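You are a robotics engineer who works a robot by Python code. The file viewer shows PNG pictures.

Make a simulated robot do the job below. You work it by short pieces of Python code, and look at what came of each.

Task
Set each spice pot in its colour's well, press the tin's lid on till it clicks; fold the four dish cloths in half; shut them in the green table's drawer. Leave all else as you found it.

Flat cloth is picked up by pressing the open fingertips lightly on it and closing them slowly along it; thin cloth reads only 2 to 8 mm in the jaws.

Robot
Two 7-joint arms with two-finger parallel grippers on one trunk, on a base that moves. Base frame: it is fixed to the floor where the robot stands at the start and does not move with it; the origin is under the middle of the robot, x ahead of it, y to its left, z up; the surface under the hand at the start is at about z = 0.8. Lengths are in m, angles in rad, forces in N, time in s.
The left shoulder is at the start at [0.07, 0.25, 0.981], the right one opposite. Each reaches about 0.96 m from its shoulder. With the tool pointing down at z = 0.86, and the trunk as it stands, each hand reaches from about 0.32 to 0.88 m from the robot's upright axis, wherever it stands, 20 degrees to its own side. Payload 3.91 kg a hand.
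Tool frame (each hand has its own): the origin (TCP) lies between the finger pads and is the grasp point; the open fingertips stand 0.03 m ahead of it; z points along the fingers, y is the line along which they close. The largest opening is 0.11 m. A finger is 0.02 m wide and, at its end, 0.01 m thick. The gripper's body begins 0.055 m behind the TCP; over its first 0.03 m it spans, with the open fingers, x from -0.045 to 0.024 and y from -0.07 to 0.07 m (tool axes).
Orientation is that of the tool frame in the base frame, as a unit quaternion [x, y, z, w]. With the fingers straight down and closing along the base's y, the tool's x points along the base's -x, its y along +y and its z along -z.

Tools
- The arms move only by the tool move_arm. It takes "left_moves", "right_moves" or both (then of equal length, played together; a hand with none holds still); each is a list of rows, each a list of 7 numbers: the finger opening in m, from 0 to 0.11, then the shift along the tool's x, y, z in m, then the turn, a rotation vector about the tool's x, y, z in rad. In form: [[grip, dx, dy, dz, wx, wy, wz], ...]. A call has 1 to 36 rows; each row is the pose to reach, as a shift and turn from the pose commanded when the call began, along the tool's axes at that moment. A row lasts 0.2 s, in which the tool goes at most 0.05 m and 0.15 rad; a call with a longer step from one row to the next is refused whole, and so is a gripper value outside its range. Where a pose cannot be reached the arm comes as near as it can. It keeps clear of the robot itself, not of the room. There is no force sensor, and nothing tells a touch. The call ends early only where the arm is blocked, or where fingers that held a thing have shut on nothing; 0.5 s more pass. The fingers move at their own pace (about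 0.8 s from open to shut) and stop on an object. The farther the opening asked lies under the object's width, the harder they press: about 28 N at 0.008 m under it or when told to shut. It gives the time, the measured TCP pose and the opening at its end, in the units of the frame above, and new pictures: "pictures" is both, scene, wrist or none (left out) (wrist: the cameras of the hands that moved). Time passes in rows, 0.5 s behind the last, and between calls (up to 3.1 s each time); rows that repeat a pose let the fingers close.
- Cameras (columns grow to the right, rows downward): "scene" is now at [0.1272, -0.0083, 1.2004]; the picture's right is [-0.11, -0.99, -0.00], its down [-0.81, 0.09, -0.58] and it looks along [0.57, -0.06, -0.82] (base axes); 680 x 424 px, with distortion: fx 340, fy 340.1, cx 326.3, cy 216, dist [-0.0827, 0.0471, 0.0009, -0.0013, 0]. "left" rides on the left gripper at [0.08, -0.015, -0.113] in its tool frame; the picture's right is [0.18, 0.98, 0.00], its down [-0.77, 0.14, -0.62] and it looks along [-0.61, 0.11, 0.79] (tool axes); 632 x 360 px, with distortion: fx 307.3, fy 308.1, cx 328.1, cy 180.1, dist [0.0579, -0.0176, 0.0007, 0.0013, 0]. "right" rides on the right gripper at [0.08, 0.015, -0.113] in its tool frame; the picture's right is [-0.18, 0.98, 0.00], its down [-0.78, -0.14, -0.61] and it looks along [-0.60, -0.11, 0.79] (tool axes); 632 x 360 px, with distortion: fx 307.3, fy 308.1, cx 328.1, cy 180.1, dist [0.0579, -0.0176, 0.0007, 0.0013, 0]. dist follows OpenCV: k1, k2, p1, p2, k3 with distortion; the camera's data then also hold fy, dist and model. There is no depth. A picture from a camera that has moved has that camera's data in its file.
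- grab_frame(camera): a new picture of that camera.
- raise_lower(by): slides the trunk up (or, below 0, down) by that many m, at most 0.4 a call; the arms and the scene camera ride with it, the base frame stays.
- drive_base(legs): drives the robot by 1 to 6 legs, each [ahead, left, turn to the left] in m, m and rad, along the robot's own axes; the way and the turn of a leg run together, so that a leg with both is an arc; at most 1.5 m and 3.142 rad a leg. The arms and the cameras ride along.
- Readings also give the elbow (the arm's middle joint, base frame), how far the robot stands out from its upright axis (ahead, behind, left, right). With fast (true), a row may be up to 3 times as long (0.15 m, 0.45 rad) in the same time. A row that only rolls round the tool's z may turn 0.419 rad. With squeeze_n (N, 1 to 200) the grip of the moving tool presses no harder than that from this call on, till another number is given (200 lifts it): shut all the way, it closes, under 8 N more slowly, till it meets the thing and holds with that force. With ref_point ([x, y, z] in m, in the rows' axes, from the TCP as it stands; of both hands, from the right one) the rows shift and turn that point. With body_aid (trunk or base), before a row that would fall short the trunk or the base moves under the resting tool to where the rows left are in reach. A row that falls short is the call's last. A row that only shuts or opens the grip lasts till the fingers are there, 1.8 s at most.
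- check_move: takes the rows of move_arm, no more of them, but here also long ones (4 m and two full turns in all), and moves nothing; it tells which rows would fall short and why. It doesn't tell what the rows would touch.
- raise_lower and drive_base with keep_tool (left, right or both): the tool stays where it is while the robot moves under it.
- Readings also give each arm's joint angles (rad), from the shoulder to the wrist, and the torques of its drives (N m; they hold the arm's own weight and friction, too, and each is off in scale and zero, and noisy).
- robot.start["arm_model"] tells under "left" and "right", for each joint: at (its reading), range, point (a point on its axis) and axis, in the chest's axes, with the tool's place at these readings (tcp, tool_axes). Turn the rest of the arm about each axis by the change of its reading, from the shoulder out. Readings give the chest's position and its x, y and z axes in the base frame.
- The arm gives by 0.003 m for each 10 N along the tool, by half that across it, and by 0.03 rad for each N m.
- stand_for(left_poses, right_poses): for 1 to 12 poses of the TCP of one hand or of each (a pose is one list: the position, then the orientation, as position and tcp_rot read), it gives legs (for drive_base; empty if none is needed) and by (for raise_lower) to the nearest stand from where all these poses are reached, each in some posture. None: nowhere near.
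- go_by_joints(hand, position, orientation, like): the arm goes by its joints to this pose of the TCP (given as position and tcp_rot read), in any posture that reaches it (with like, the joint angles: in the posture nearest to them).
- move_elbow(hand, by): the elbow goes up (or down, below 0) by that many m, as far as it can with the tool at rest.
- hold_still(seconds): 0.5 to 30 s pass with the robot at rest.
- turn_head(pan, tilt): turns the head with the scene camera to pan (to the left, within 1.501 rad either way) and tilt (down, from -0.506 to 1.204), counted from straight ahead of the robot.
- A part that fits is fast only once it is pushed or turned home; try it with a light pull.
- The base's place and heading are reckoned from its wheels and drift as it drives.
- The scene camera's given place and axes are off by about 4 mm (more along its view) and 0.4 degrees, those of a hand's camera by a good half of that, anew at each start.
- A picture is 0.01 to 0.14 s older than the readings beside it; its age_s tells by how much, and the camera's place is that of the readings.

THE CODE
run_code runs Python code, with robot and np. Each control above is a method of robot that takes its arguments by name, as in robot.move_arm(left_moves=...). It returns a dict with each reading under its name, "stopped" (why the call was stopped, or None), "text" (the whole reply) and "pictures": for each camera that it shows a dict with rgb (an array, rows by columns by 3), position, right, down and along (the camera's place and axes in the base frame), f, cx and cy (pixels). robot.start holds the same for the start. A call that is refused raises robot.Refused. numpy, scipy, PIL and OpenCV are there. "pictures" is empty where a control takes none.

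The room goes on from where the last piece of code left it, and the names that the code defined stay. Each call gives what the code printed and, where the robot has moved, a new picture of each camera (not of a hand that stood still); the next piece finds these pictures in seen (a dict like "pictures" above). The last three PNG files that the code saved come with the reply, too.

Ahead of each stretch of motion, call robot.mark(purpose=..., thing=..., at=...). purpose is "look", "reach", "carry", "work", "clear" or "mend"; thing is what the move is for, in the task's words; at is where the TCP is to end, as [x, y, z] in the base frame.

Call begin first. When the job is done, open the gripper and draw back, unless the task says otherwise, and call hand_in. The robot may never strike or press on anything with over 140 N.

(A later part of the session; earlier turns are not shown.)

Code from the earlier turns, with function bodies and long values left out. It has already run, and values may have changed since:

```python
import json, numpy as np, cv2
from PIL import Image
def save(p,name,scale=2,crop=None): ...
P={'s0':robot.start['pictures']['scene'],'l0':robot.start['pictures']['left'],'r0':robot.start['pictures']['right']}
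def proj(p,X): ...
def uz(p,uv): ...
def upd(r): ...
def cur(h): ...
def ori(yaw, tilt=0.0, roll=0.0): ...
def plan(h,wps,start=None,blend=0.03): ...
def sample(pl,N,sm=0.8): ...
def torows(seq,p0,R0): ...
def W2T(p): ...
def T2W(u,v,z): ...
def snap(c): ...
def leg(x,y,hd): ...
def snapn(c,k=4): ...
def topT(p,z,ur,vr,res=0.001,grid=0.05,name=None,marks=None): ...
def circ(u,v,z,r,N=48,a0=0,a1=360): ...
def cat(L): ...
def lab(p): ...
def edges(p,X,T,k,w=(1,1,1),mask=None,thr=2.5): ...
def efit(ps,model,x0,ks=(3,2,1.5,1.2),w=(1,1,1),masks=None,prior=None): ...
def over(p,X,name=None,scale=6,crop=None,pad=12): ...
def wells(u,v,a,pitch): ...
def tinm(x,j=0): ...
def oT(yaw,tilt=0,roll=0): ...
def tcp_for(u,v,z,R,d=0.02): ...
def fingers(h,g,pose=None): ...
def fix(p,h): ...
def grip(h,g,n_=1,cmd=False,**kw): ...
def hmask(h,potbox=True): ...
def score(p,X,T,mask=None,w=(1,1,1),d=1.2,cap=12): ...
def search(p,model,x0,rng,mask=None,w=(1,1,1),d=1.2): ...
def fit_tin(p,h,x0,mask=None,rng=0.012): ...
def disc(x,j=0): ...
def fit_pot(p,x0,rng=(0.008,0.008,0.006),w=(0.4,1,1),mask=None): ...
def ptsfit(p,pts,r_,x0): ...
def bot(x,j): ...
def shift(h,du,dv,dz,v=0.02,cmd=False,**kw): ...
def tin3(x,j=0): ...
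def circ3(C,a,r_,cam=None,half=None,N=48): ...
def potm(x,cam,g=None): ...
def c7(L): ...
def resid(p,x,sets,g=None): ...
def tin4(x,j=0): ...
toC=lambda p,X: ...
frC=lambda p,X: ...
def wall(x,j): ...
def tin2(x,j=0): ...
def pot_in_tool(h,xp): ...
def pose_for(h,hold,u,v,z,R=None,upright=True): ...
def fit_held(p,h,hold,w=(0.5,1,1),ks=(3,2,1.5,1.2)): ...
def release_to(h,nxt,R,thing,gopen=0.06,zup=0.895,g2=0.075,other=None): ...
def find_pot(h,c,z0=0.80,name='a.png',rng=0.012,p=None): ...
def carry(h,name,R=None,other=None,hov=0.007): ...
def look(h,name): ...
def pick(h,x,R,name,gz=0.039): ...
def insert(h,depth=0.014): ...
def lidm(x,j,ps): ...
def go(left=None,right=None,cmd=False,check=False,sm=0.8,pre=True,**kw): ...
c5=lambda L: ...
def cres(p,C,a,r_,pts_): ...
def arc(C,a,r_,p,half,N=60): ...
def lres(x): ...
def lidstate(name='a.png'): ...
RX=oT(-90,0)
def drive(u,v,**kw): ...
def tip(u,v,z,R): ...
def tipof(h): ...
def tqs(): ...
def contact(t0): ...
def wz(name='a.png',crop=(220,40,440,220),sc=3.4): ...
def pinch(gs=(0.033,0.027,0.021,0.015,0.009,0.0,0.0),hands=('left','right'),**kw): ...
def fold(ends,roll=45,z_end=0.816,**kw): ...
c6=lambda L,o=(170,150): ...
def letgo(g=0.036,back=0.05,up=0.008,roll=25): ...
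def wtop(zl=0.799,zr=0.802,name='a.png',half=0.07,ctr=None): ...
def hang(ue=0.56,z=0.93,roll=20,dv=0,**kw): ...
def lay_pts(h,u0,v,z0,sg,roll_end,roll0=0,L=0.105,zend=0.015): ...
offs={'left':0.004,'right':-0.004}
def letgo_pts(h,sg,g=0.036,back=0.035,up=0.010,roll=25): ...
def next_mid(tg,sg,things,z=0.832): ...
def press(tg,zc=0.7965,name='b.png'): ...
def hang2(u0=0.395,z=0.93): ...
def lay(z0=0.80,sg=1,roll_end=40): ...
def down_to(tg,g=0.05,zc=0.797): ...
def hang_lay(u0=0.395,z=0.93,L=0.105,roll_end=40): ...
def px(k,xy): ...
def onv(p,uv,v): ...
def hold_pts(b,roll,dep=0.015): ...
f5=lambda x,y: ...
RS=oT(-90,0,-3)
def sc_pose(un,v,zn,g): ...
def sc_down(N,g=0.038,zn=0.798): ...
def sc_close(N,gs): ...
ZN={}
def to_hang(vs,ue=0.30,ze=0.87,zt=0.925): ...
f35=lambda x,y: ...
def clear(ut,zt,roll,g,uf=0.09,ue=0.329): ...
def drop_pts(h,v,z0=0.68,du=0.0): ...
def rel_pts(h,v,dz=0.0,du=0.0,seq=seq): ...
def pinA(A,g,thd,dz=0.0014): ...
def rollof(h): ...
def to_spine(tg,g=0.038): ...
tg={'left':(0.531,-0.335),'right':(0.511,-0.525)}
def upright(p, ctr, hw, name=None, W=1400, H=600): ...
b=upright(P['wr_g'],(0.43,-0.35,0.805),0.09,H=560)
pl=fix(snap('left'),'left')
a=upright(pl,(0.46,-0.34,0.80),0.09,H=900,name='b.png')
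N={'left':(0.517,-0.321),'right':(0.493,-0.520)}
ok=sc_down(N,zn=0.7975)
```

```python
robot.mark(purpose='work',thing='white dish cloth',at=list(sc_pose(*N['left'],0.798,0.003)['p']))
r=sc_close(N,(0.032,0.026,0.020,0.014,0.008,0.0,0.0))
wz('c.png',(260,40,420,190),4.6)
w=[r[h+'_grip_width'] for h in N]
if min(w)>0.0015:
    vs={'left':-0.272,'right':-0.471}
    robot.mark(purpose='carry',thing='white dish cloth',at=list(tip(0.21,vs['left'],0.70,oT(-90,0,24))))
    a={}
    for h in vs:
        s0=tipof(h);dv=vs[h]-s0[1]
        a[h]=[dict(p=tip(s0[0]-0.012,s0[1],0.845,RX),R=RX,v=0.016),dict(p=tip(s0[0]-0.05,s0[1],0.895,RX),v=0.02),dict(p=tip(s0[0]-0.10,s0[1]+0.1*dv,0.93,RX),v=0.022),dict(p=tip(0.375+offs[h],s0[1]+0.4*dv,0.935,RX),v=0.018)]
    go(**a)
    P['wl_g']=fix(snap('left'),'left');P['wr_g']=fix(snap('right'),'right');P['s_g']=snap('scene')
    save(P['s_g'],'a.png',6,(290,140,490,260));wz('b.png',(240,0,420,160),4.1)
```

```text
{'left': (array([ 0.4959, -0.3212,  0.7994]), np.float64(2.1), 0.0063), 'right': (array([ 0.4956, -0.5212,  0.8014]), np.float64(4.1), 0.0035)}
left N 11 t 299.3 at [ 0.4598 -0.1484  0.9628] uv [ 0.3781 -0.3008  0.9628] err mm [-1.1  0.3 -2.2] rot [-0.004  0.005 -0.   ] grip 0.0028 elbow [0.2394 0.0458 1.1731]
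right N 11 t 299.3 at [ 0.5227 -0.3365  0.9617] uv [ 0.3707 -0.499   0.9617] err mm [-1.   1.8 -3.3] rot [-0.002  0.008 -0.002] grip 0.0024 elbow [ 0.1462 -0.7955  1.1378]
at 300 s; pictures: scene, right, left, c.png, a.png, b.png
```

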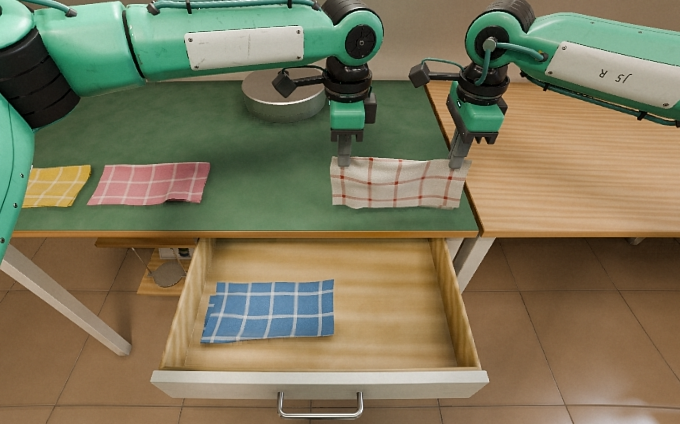

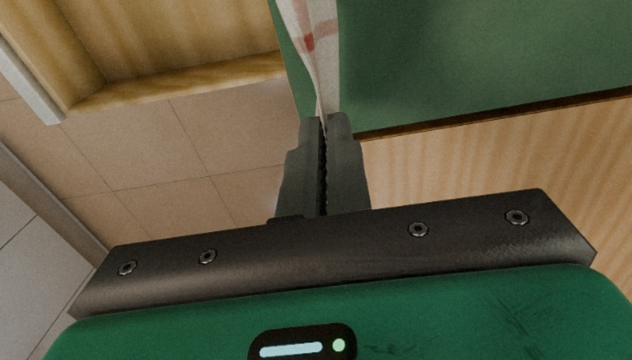

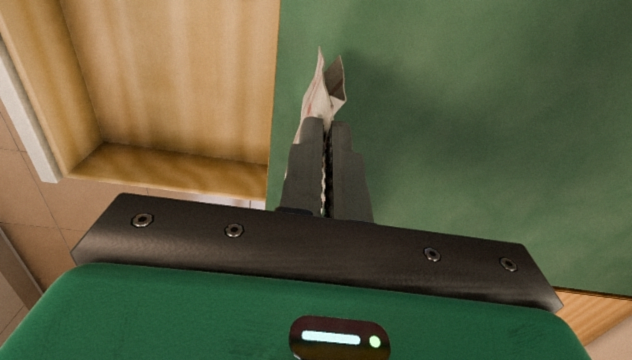

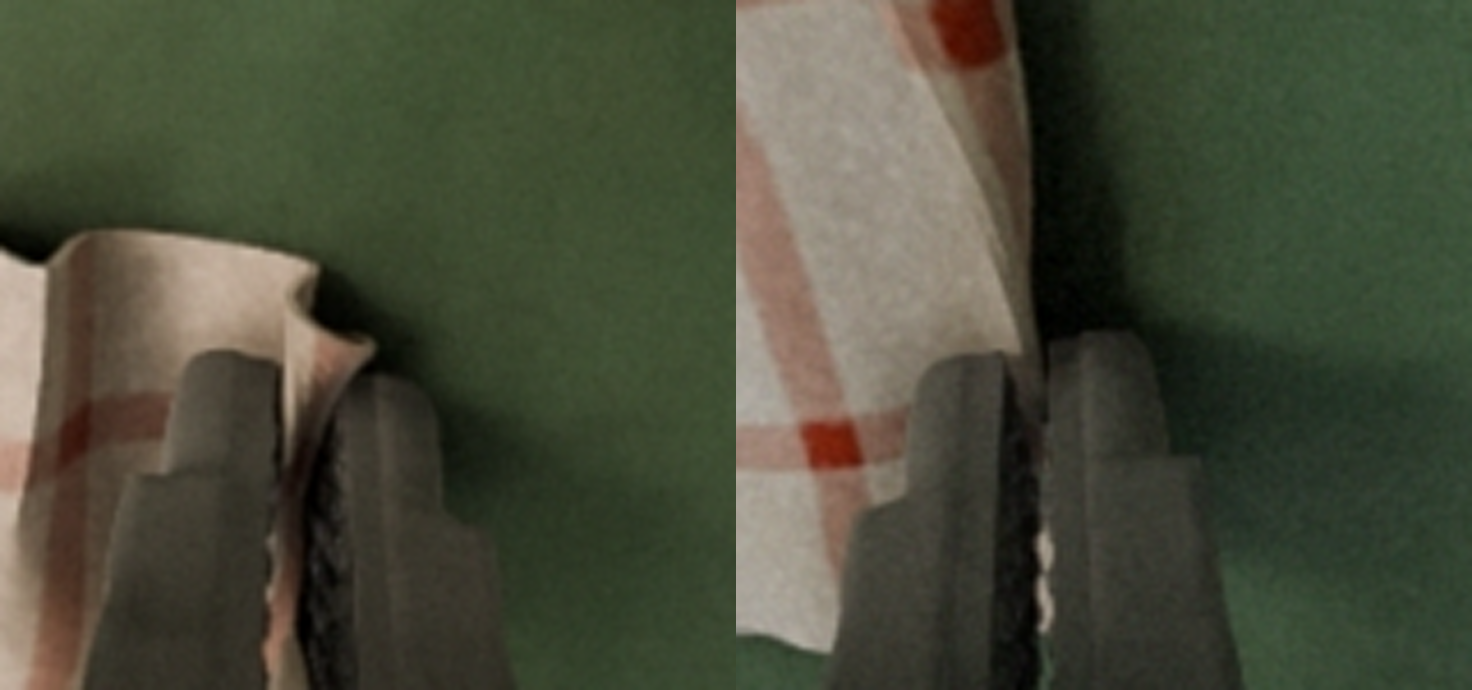

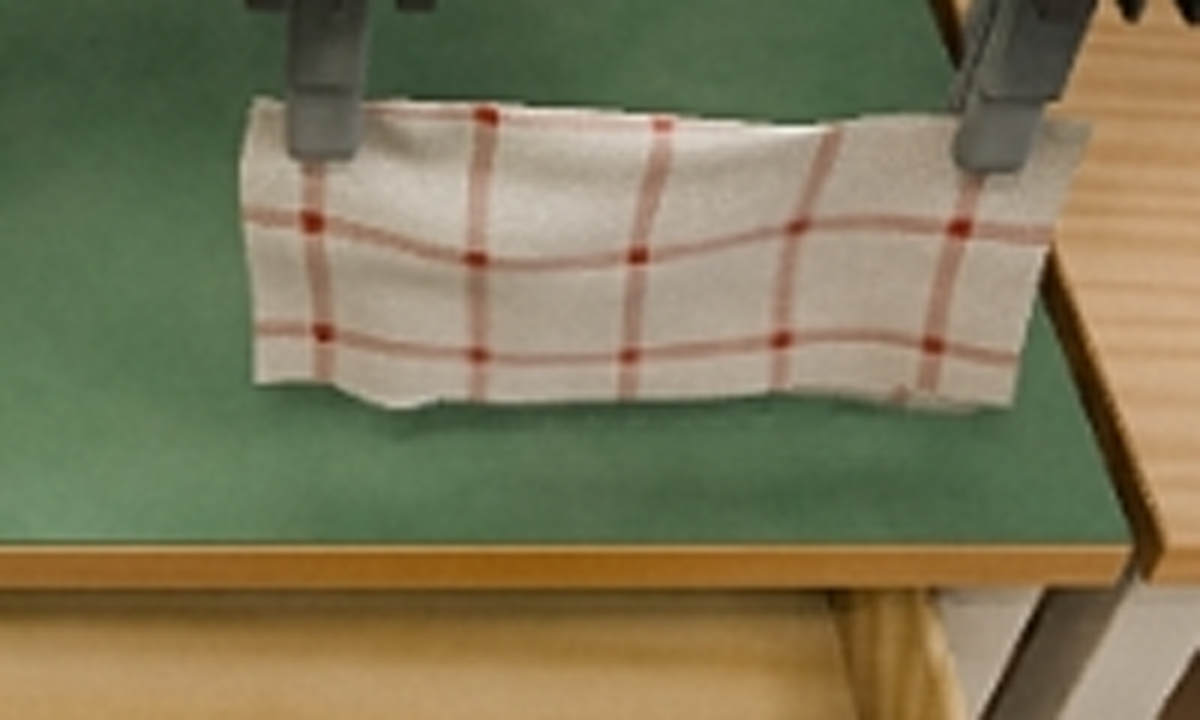

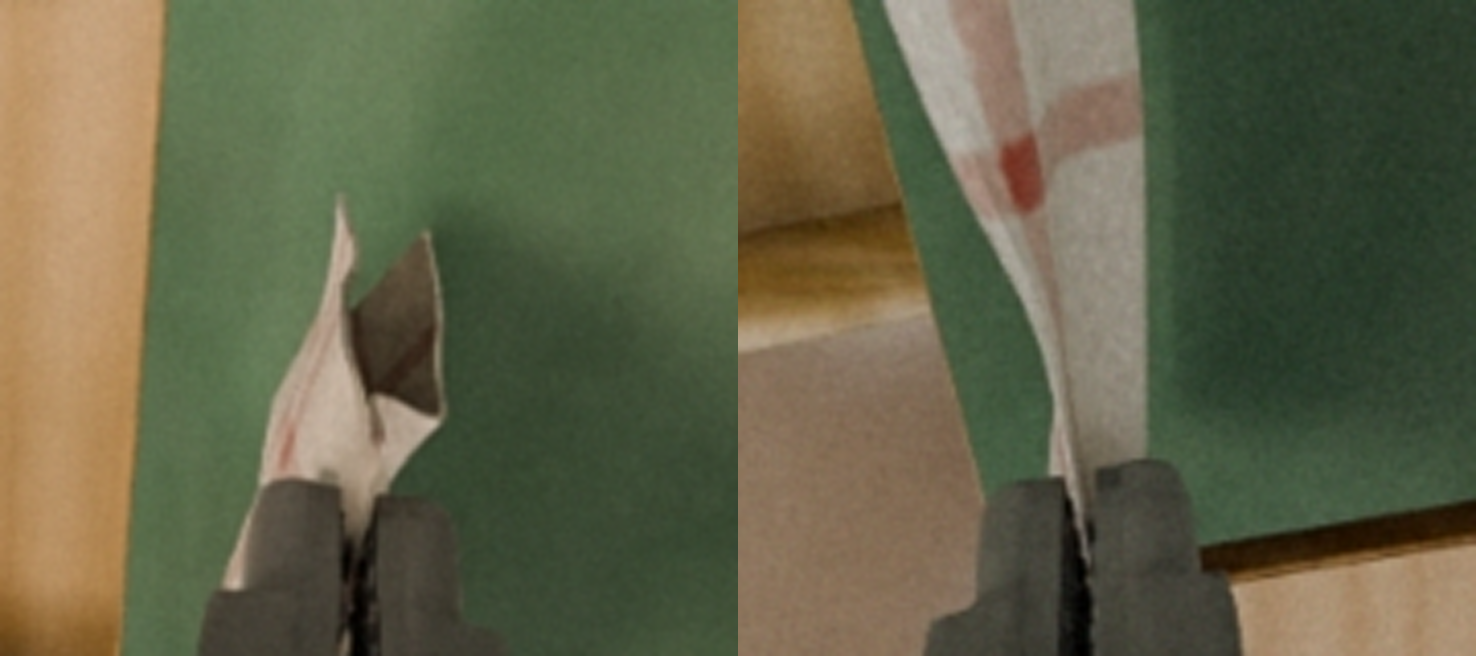

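```python
def drop_pts(h,v,z0=0.68,du=0.0):
    w=[];o=offs[h]*0.75+du
    for u,hh,ro,sp in ((0.307,0.145,0,0.018),(0.302,0.118,1,0.014),(0.284,0.097,5,0.015),(0.259,0.073,11,0.015),(0.234,0.051,16,0.015),(0.210,0.033,18,0.015),(0.191,0.023,14,0.012)):
        R=oT(-90,0,ro);w.append(dict(p=tip(u+o,v,z0+hh,R),R=R,v=sp,w=0.1))
    return w
for q in [(0.210,0.713,18),(0.2,0.708,16),(0.191,0.703,14)]: print(clear(*q,0.003,uf=0.082))
vs={'left':-0.270,'right':-0.471}
robot.mark(purpose='carry',thing='white dish cloth',at=list(drop_pts('left',vs['left'])[-1]['p']))
a={}
for h in vs:
    s0=tipof(h);o=offs[h]*0.75
    a[h]=[dict(p=tip(0.318+o,s0[1]+0.8*(vs[h]-s0[1]),0.925,RX),R=RX,v=0.022),dict(p=tip(0.303+o,vs[h],0.875,RX),v=0.02)]+drop_pts(h,vs[h])
go(**a,sm=0.6)
P['s_g']=snap('scene');save(P['s_g'],'a.png',3.5,(140,130,500,424))
wtop(0.684,0.684,'b.png',half=0.12,ctr={h:(0.25,vs[h]) for h in vs})
```

```text
[0.0804 0.035  0.0264]
[0.0857 0.0272 0.0218]
[0.0907 0.0203 0.0172]
left N 21 t 305.8 at [ 0.2718 -0.188   0.731 ] uv [ 0.1882 -0.2717  0.731 ] err mm [ 1.9 -1.1 -1.1] rot [ 0.001 -0.008  0.001] grip 0.0028 elbow [0.2427 0.0572 1.0541]
right N 21 t 305.8 at [ 0.3363 -0.3775  0.7318] uv [ 0.1818 -0.4718  0.7318] err mm [ 1.2 -0.3 -0.3] rot [ 0.    -0.002  0.001] grip 0.0024 elbow [ 0.108  -0.8259  1.02  ]
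at 306 s; pictures: scene, right, left, a.png, b.png
```

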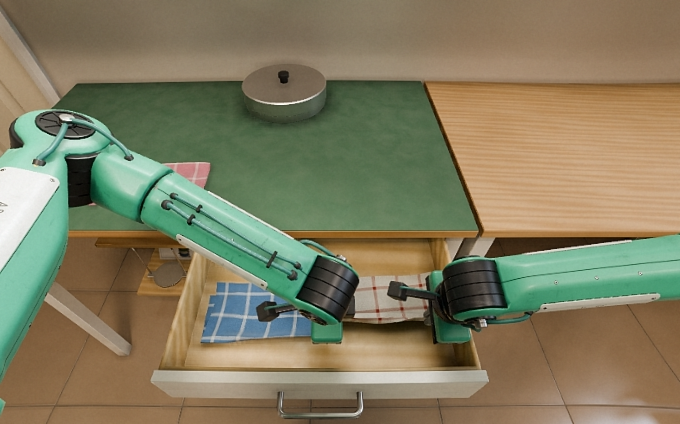

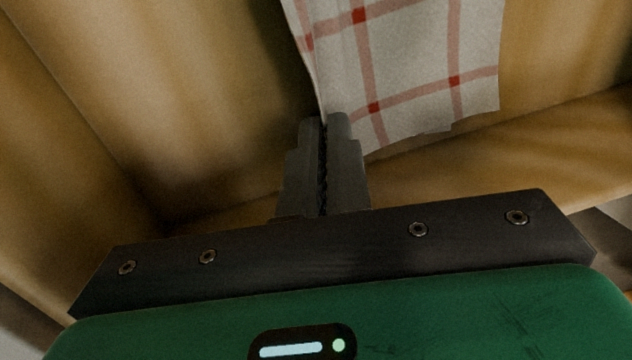

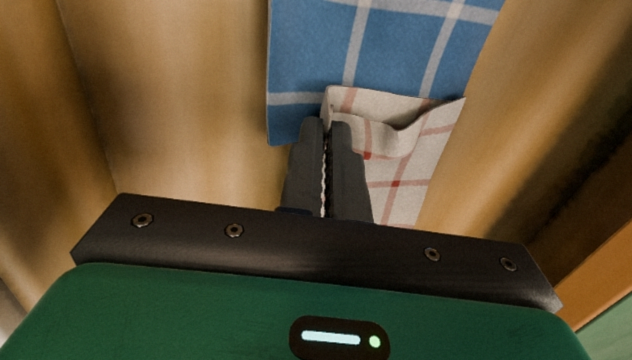

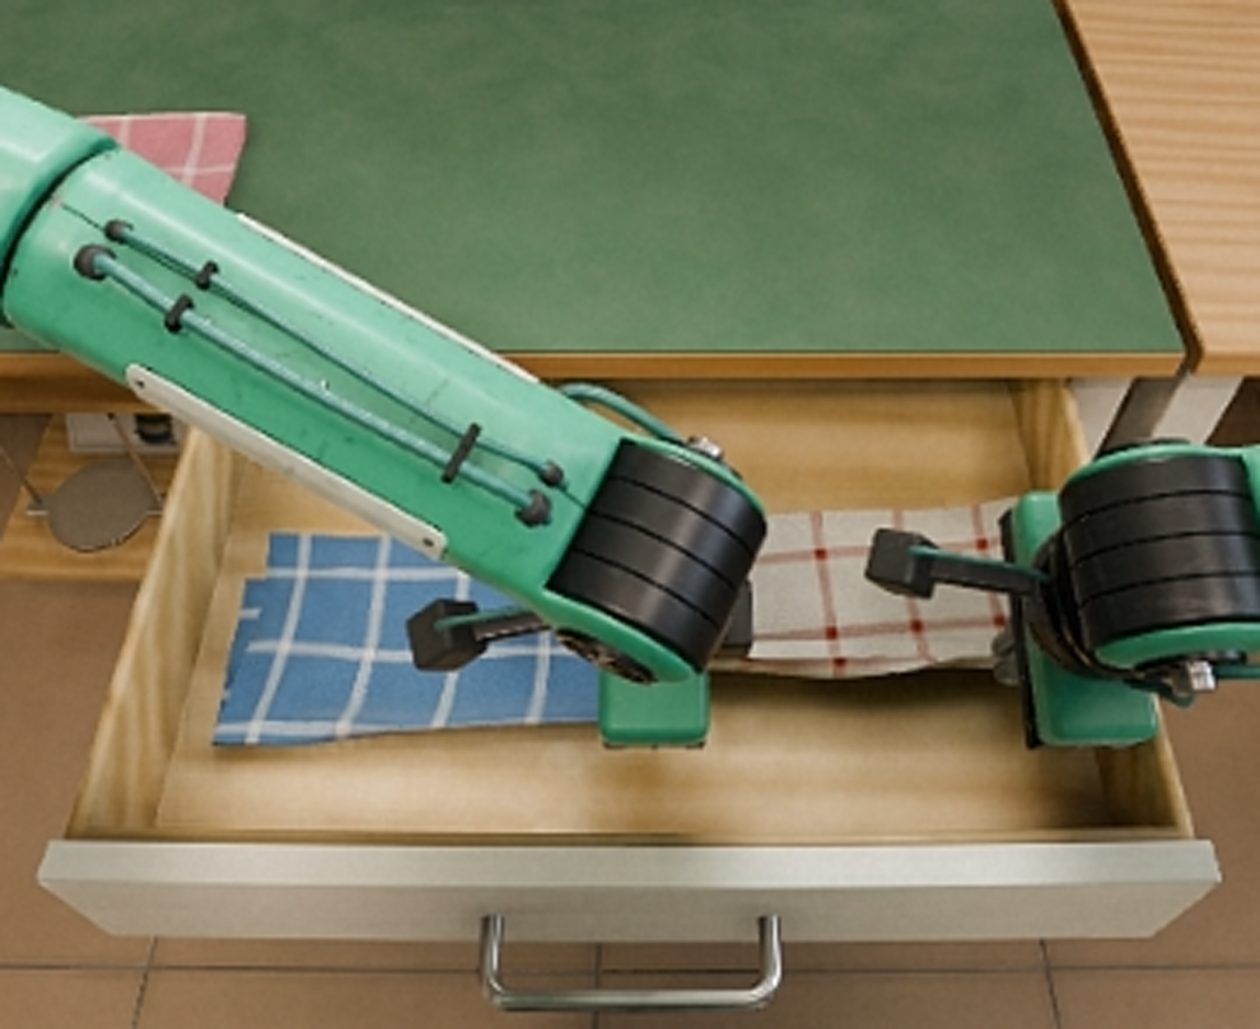

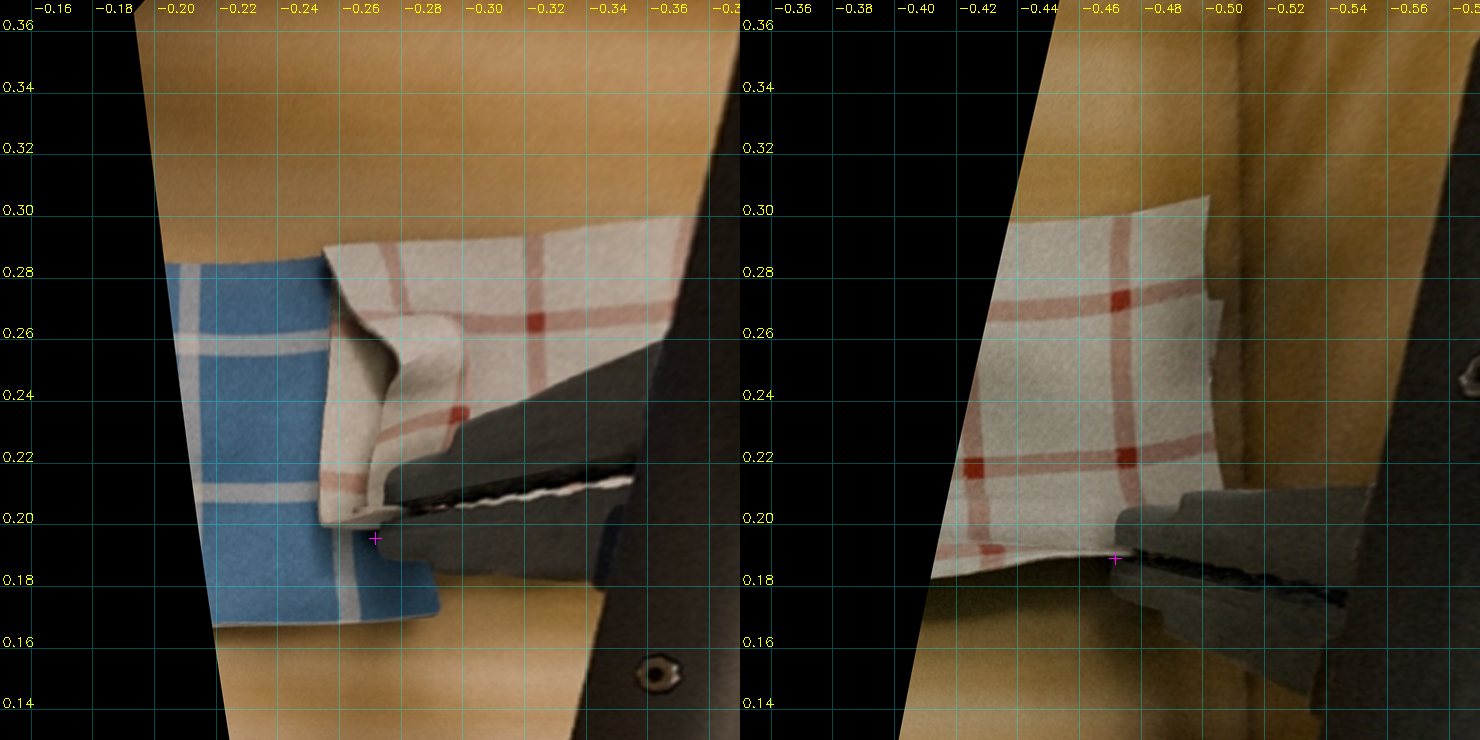

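```python
pr=fix(snap('right'),'right');pl=fix(snap('left'),'left')
save(pr,'a.png',7,(320,40,530,180));save(pl,'b.png',7,(300,60,500,200))
```

```text
at 306 s; pictures: a.png, b.png
```

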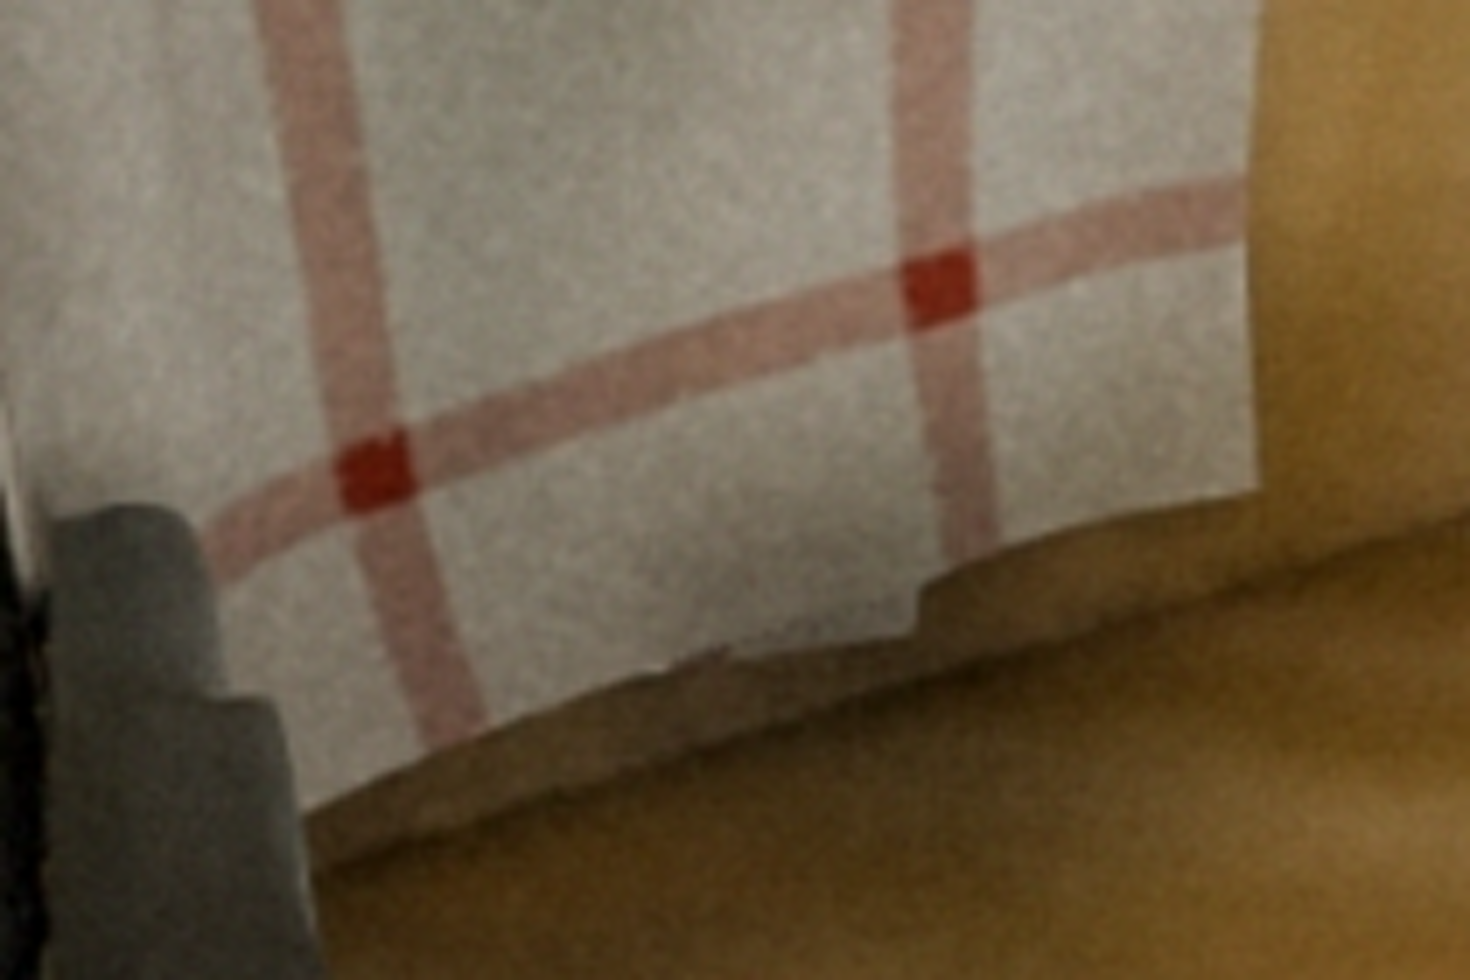

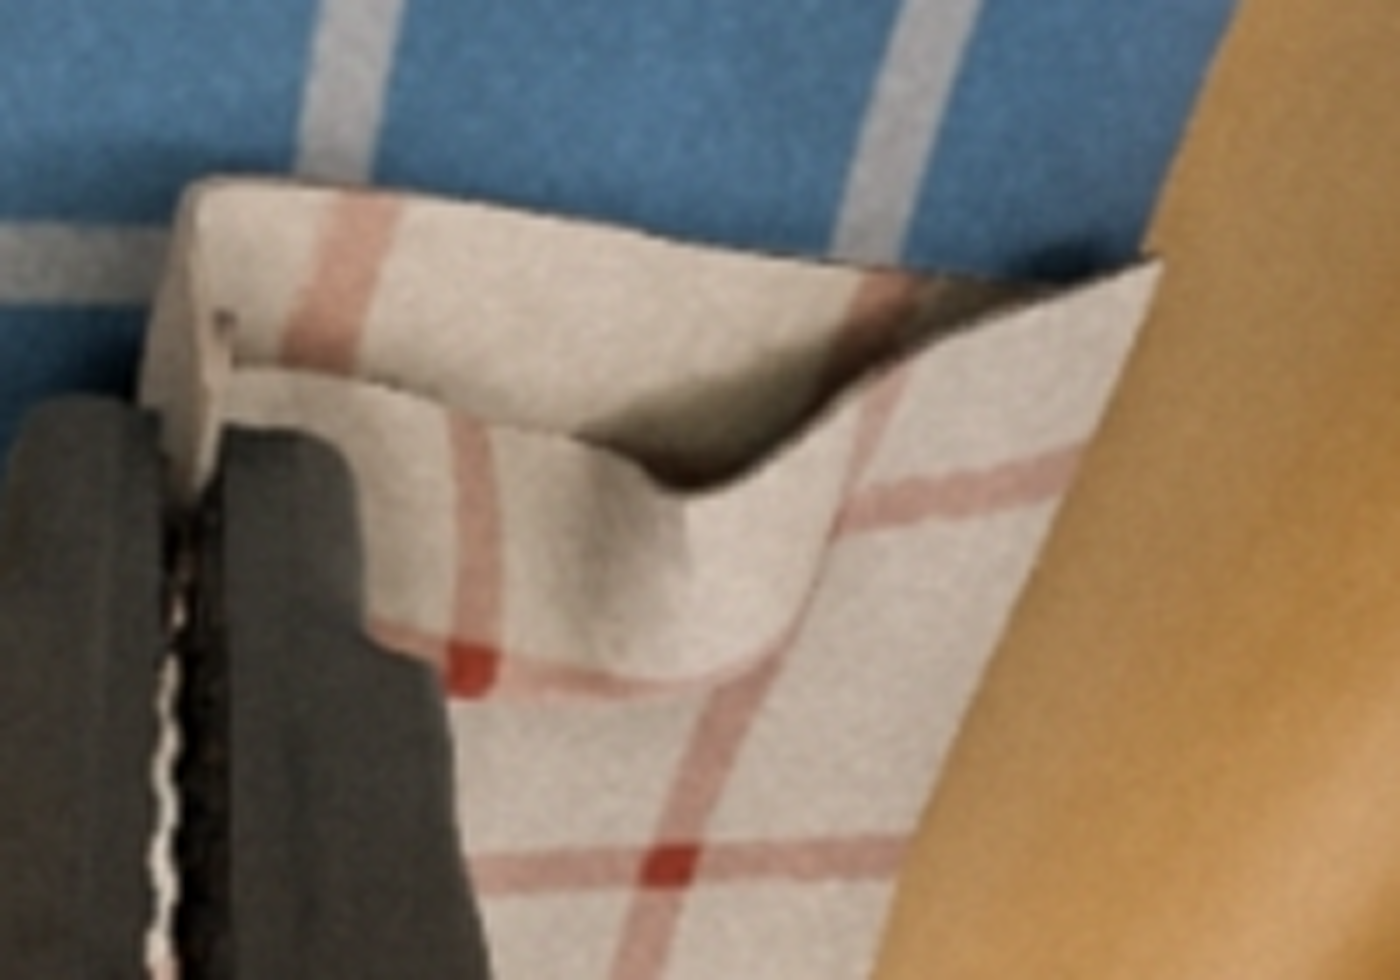

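```python
for q in [(0.166,0.699,7,0.003),(0.153,0.702,5,0.026),(0.138,0.704,2,0.026)]: print(clear(*q,uf=0.082))
robot.mark(purpose='carry',thing='white dish cloth',at=list(tip(0.169,-0.27,0.70,oT(-90,0,7))))
go(**{h:rel_pts(h,vs[h],seq=[(0.166,0.699,7,0.0,3)]) for h in vs},cmd=True,sm=0.2)
wtop(0.684,0.684,'b.png',half=0.10,ctr={h:(0.22,vs[h]) for h in vs})
```

```text
[0.1039 0.0089 0.0146]
[0.1137 0.0136 0.017 ]
[0.124  0.0182 0.0202]
left N 3 t 306.9 at [ 0.252  -0.1954  0.7286] uv [ 0.167  -0.2716  0.7286] err mm [ 2.1 -0.9 -0.2] rot [-0.    -0.003  0.   ] grip 0.0028 elbow [0.242  0.0608 1.051 ]
right N 3 t 306.9 at [ 0.3164 -0.3854  0.728 ] uv [ 0.1604 -0.4721  0.728 ] err mm [ 1.4 -0.7 -0.8] rot [-0.002 -0.002  0.002] grip 0.0024 elbow [ 0.1101 -0.8257  1.024 ]
at 307 s; pictures: scene, right, left, b.png
```

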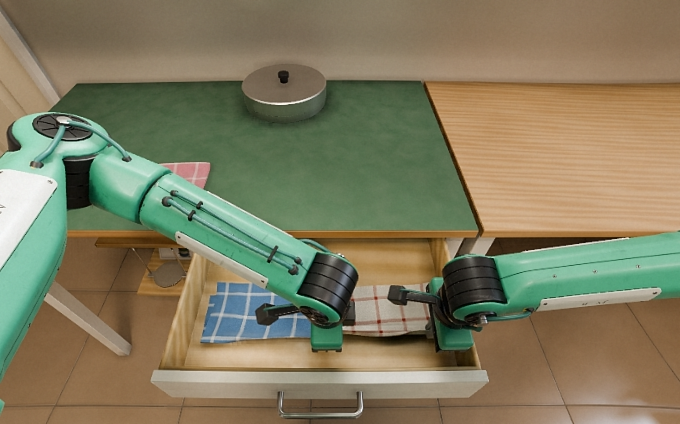

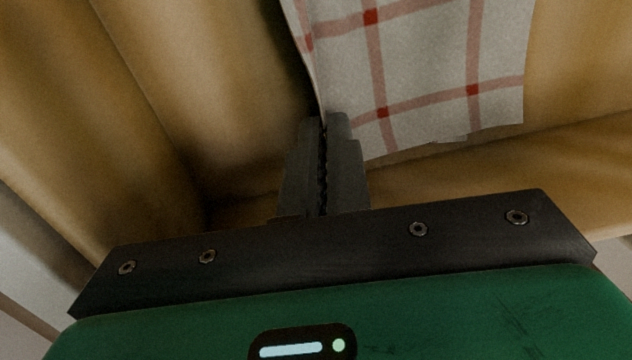

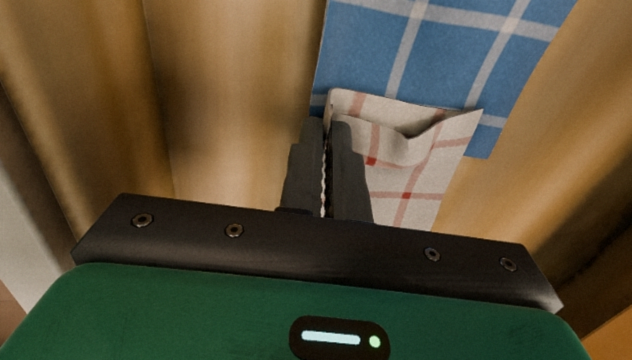

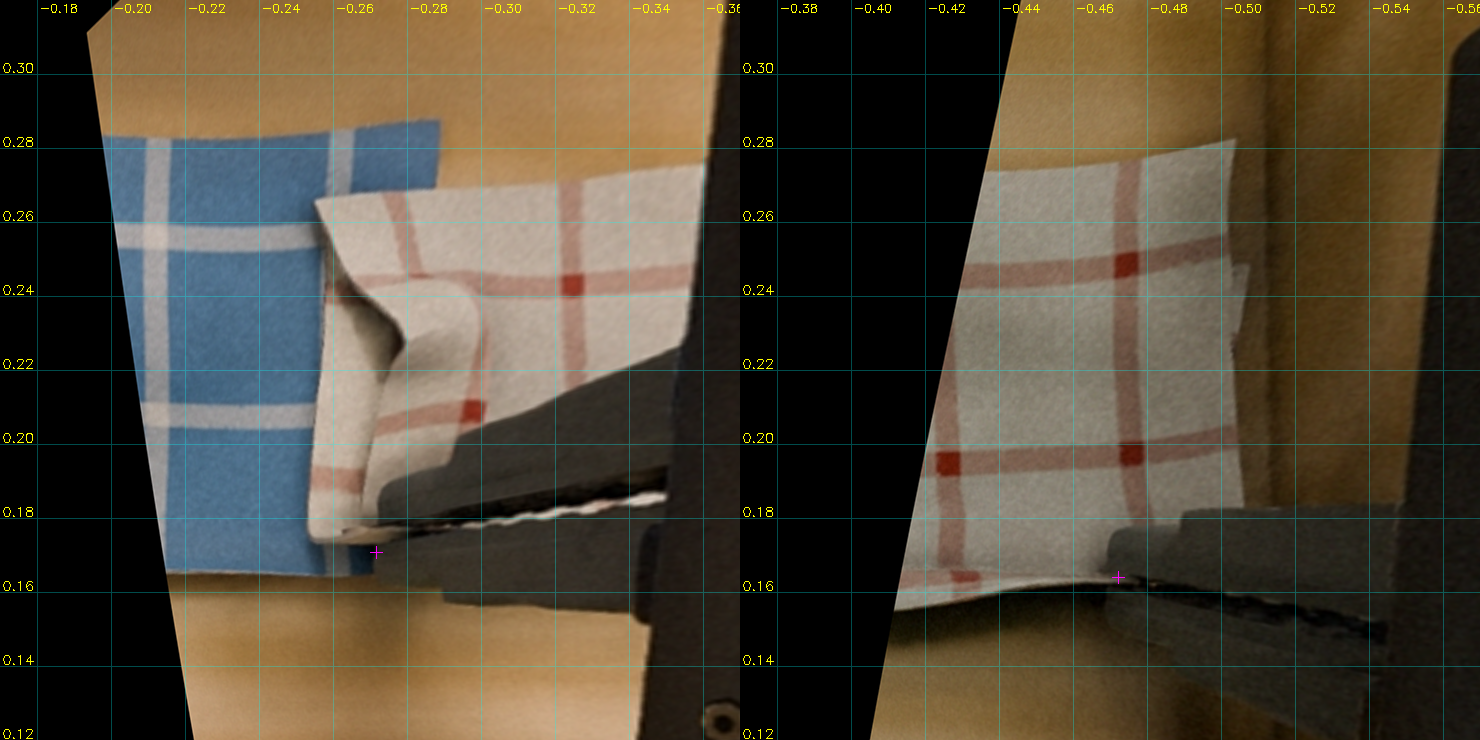

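```python
seq2=[(0.153,0.702,5,0.026,3),(0.138,0.703,2,0.026,2),(0.16,0.77,0,0.036,0)]
robot.mark(purpose='clear',thing='white dish cloth',at=list(tip(0.163,-0.27,0.77,RX)))
go(**{h:rel_pts(h,vs[h],seq=seq2) for h in vs},cmd=True,sm=0.2)
wtop(0.684,0.684,'b.png',half=0.10,ctr={h:(0.22,vs[h]) for h in vs})
wz('a.png',(280,0,560,200),2.65)
P['s_g']=snap('scene');save(P['s_g'],'c.png',5,(180,240,480,380))
```

```text
left N 8 t 308.9 at [ 0.2488 -0.1954  0.7994] uv [ 0.164  -0.2705  0.7994] err mm [ 1.1 -0.1 -0.6] rot [ 0.002 -0.001 -0.   ] grip 0.036 elbow [0.2397 0.0776 1.092 ]
right N 8 t 308.9 at [ 0.314  -0.3858  0.7993] uv [ 0.158  -0.4717  0.7993] err mm [ 1.2 -0.3 -0.7] rot [-0.002 -0.003  0.001] grip 0.0364 elbow [ 0.1116 -0.8304  1.0641]
at 309 s; pictures: scene, right, left, b.png, a.png, c.png
```

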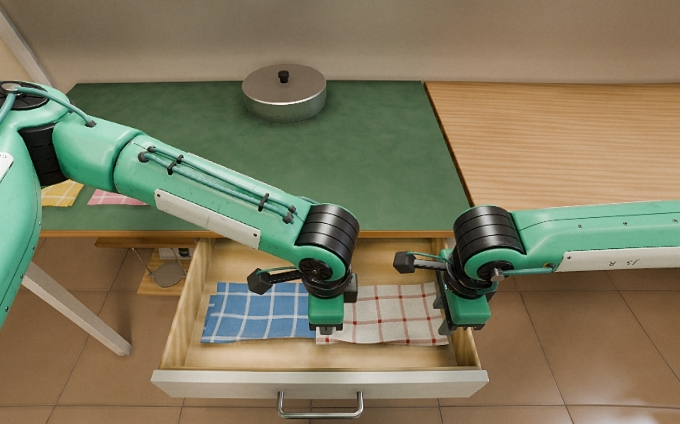

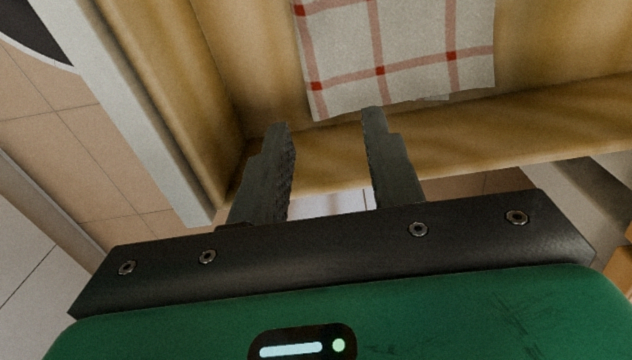

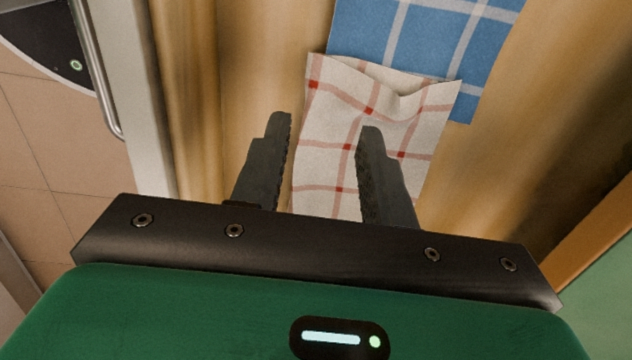

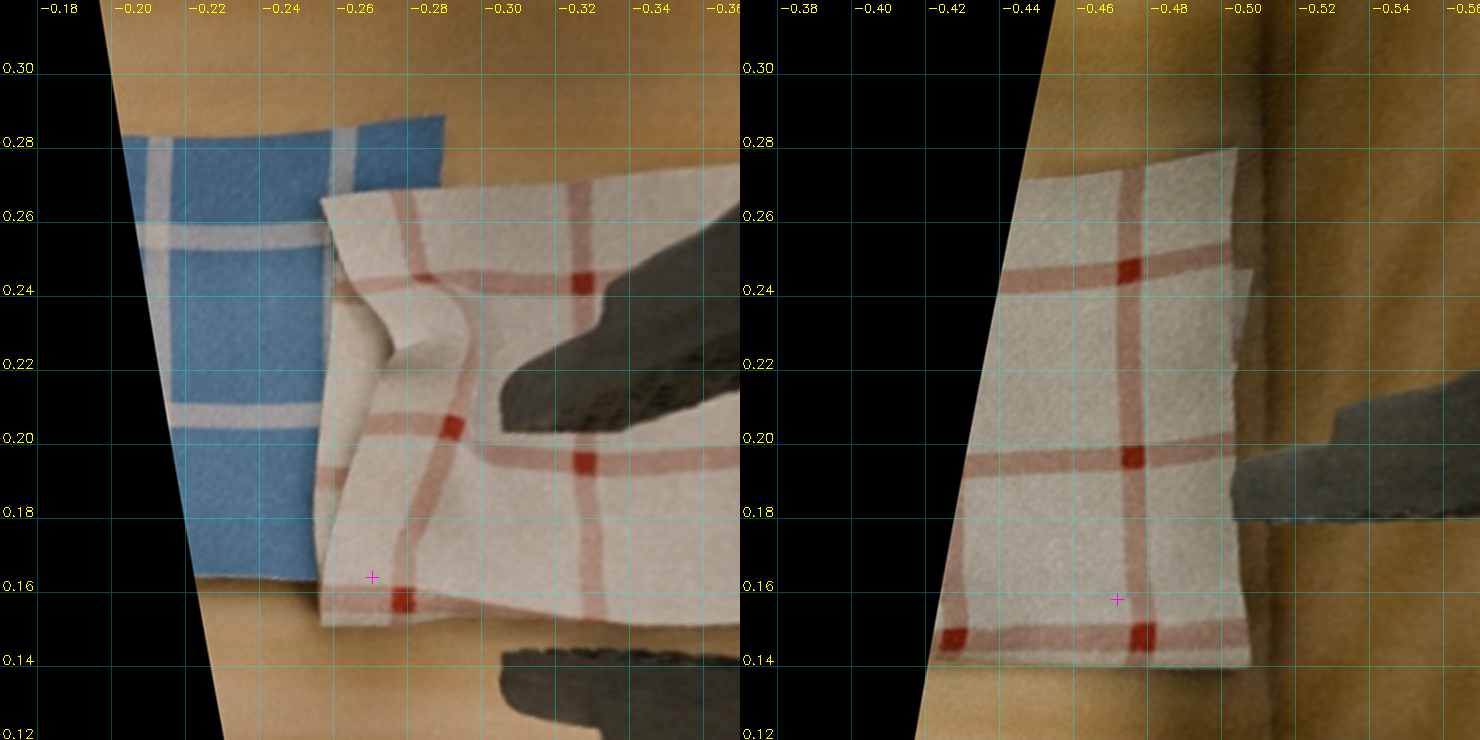

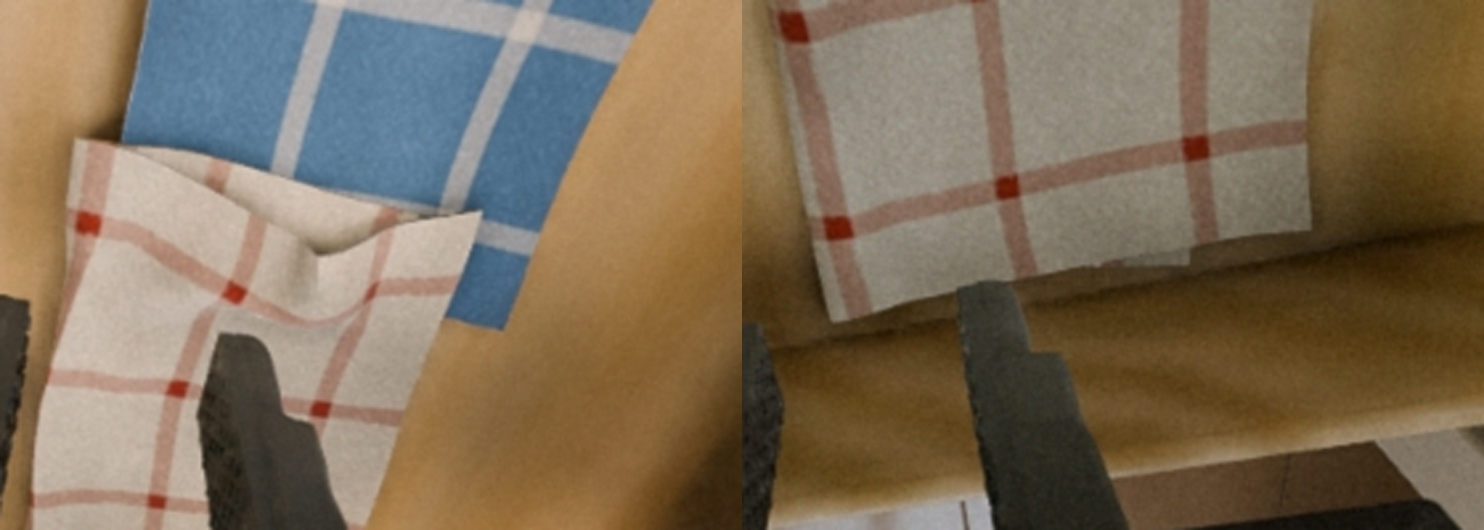

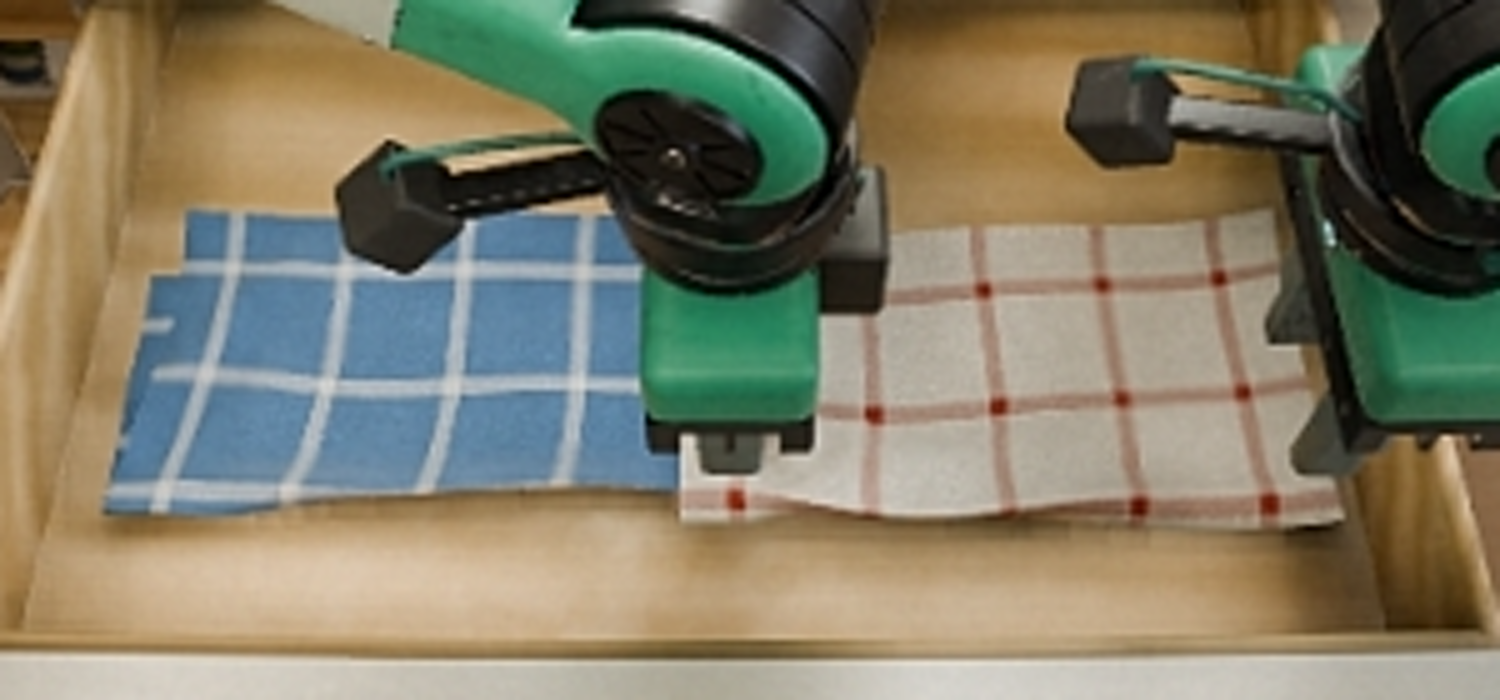

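```python
robot.mark(purpose='reach',thing='pink dish cloth',at=list(tip(0.53,0.222,0.80,RS)))
go(**{h:[dict(p=tip(0.19,vs[h]+0.01,0.83,RX),R=RX,v=0.035),dict(p=tip(0.30,vs[h]+0.05,0.868,RX),g=0.038,v=0.04)] for h in vs})
P['s_w']=snap('scene');topT(P['s_w'],0.686,(0.07,0.37),(-0.54,0.02),0.0004,0.05,'c.png')
r=drive(-0.13,0.10)
print(r['stopped'],tipof('left'),tipof('right'))
P['s_p']=snap('scene');topT(P['s_p'],0.801,(0.33,0.6),(-0.05,0.58),0.00045,0.02,'b.png')
```

```text
left N 6 t 310.9 at [ 0.3578 -0.0997  0.8975] uv [ 0.2998 -0.2193  0.8975] err mm [-0.5  0.5 -0.5] rot [-0.001 -0.002 -0.   ] grip 0.036 elbow [0.2147 0.139  1.145 ]
right N 6 t 310.9 at [ 0.429  -0.2877  0.8981] uv [ 0.3002 -0.4204  0.8981] err mm [-0.1  0.6  0.1] rot [-0.005 -0.004  0.001] grip 0.0364 elbow [ 0.1726 -0.7679  1.1141]
base [-0.1305  0.1019  0.    ] 0.23171866351162151 t 313.2
None [0.3845 0.1626 0.8673] [ 0.3857 -0.0384  0.8684]
at 313 s; pictures: scene, right, left, c.png, b.png
```

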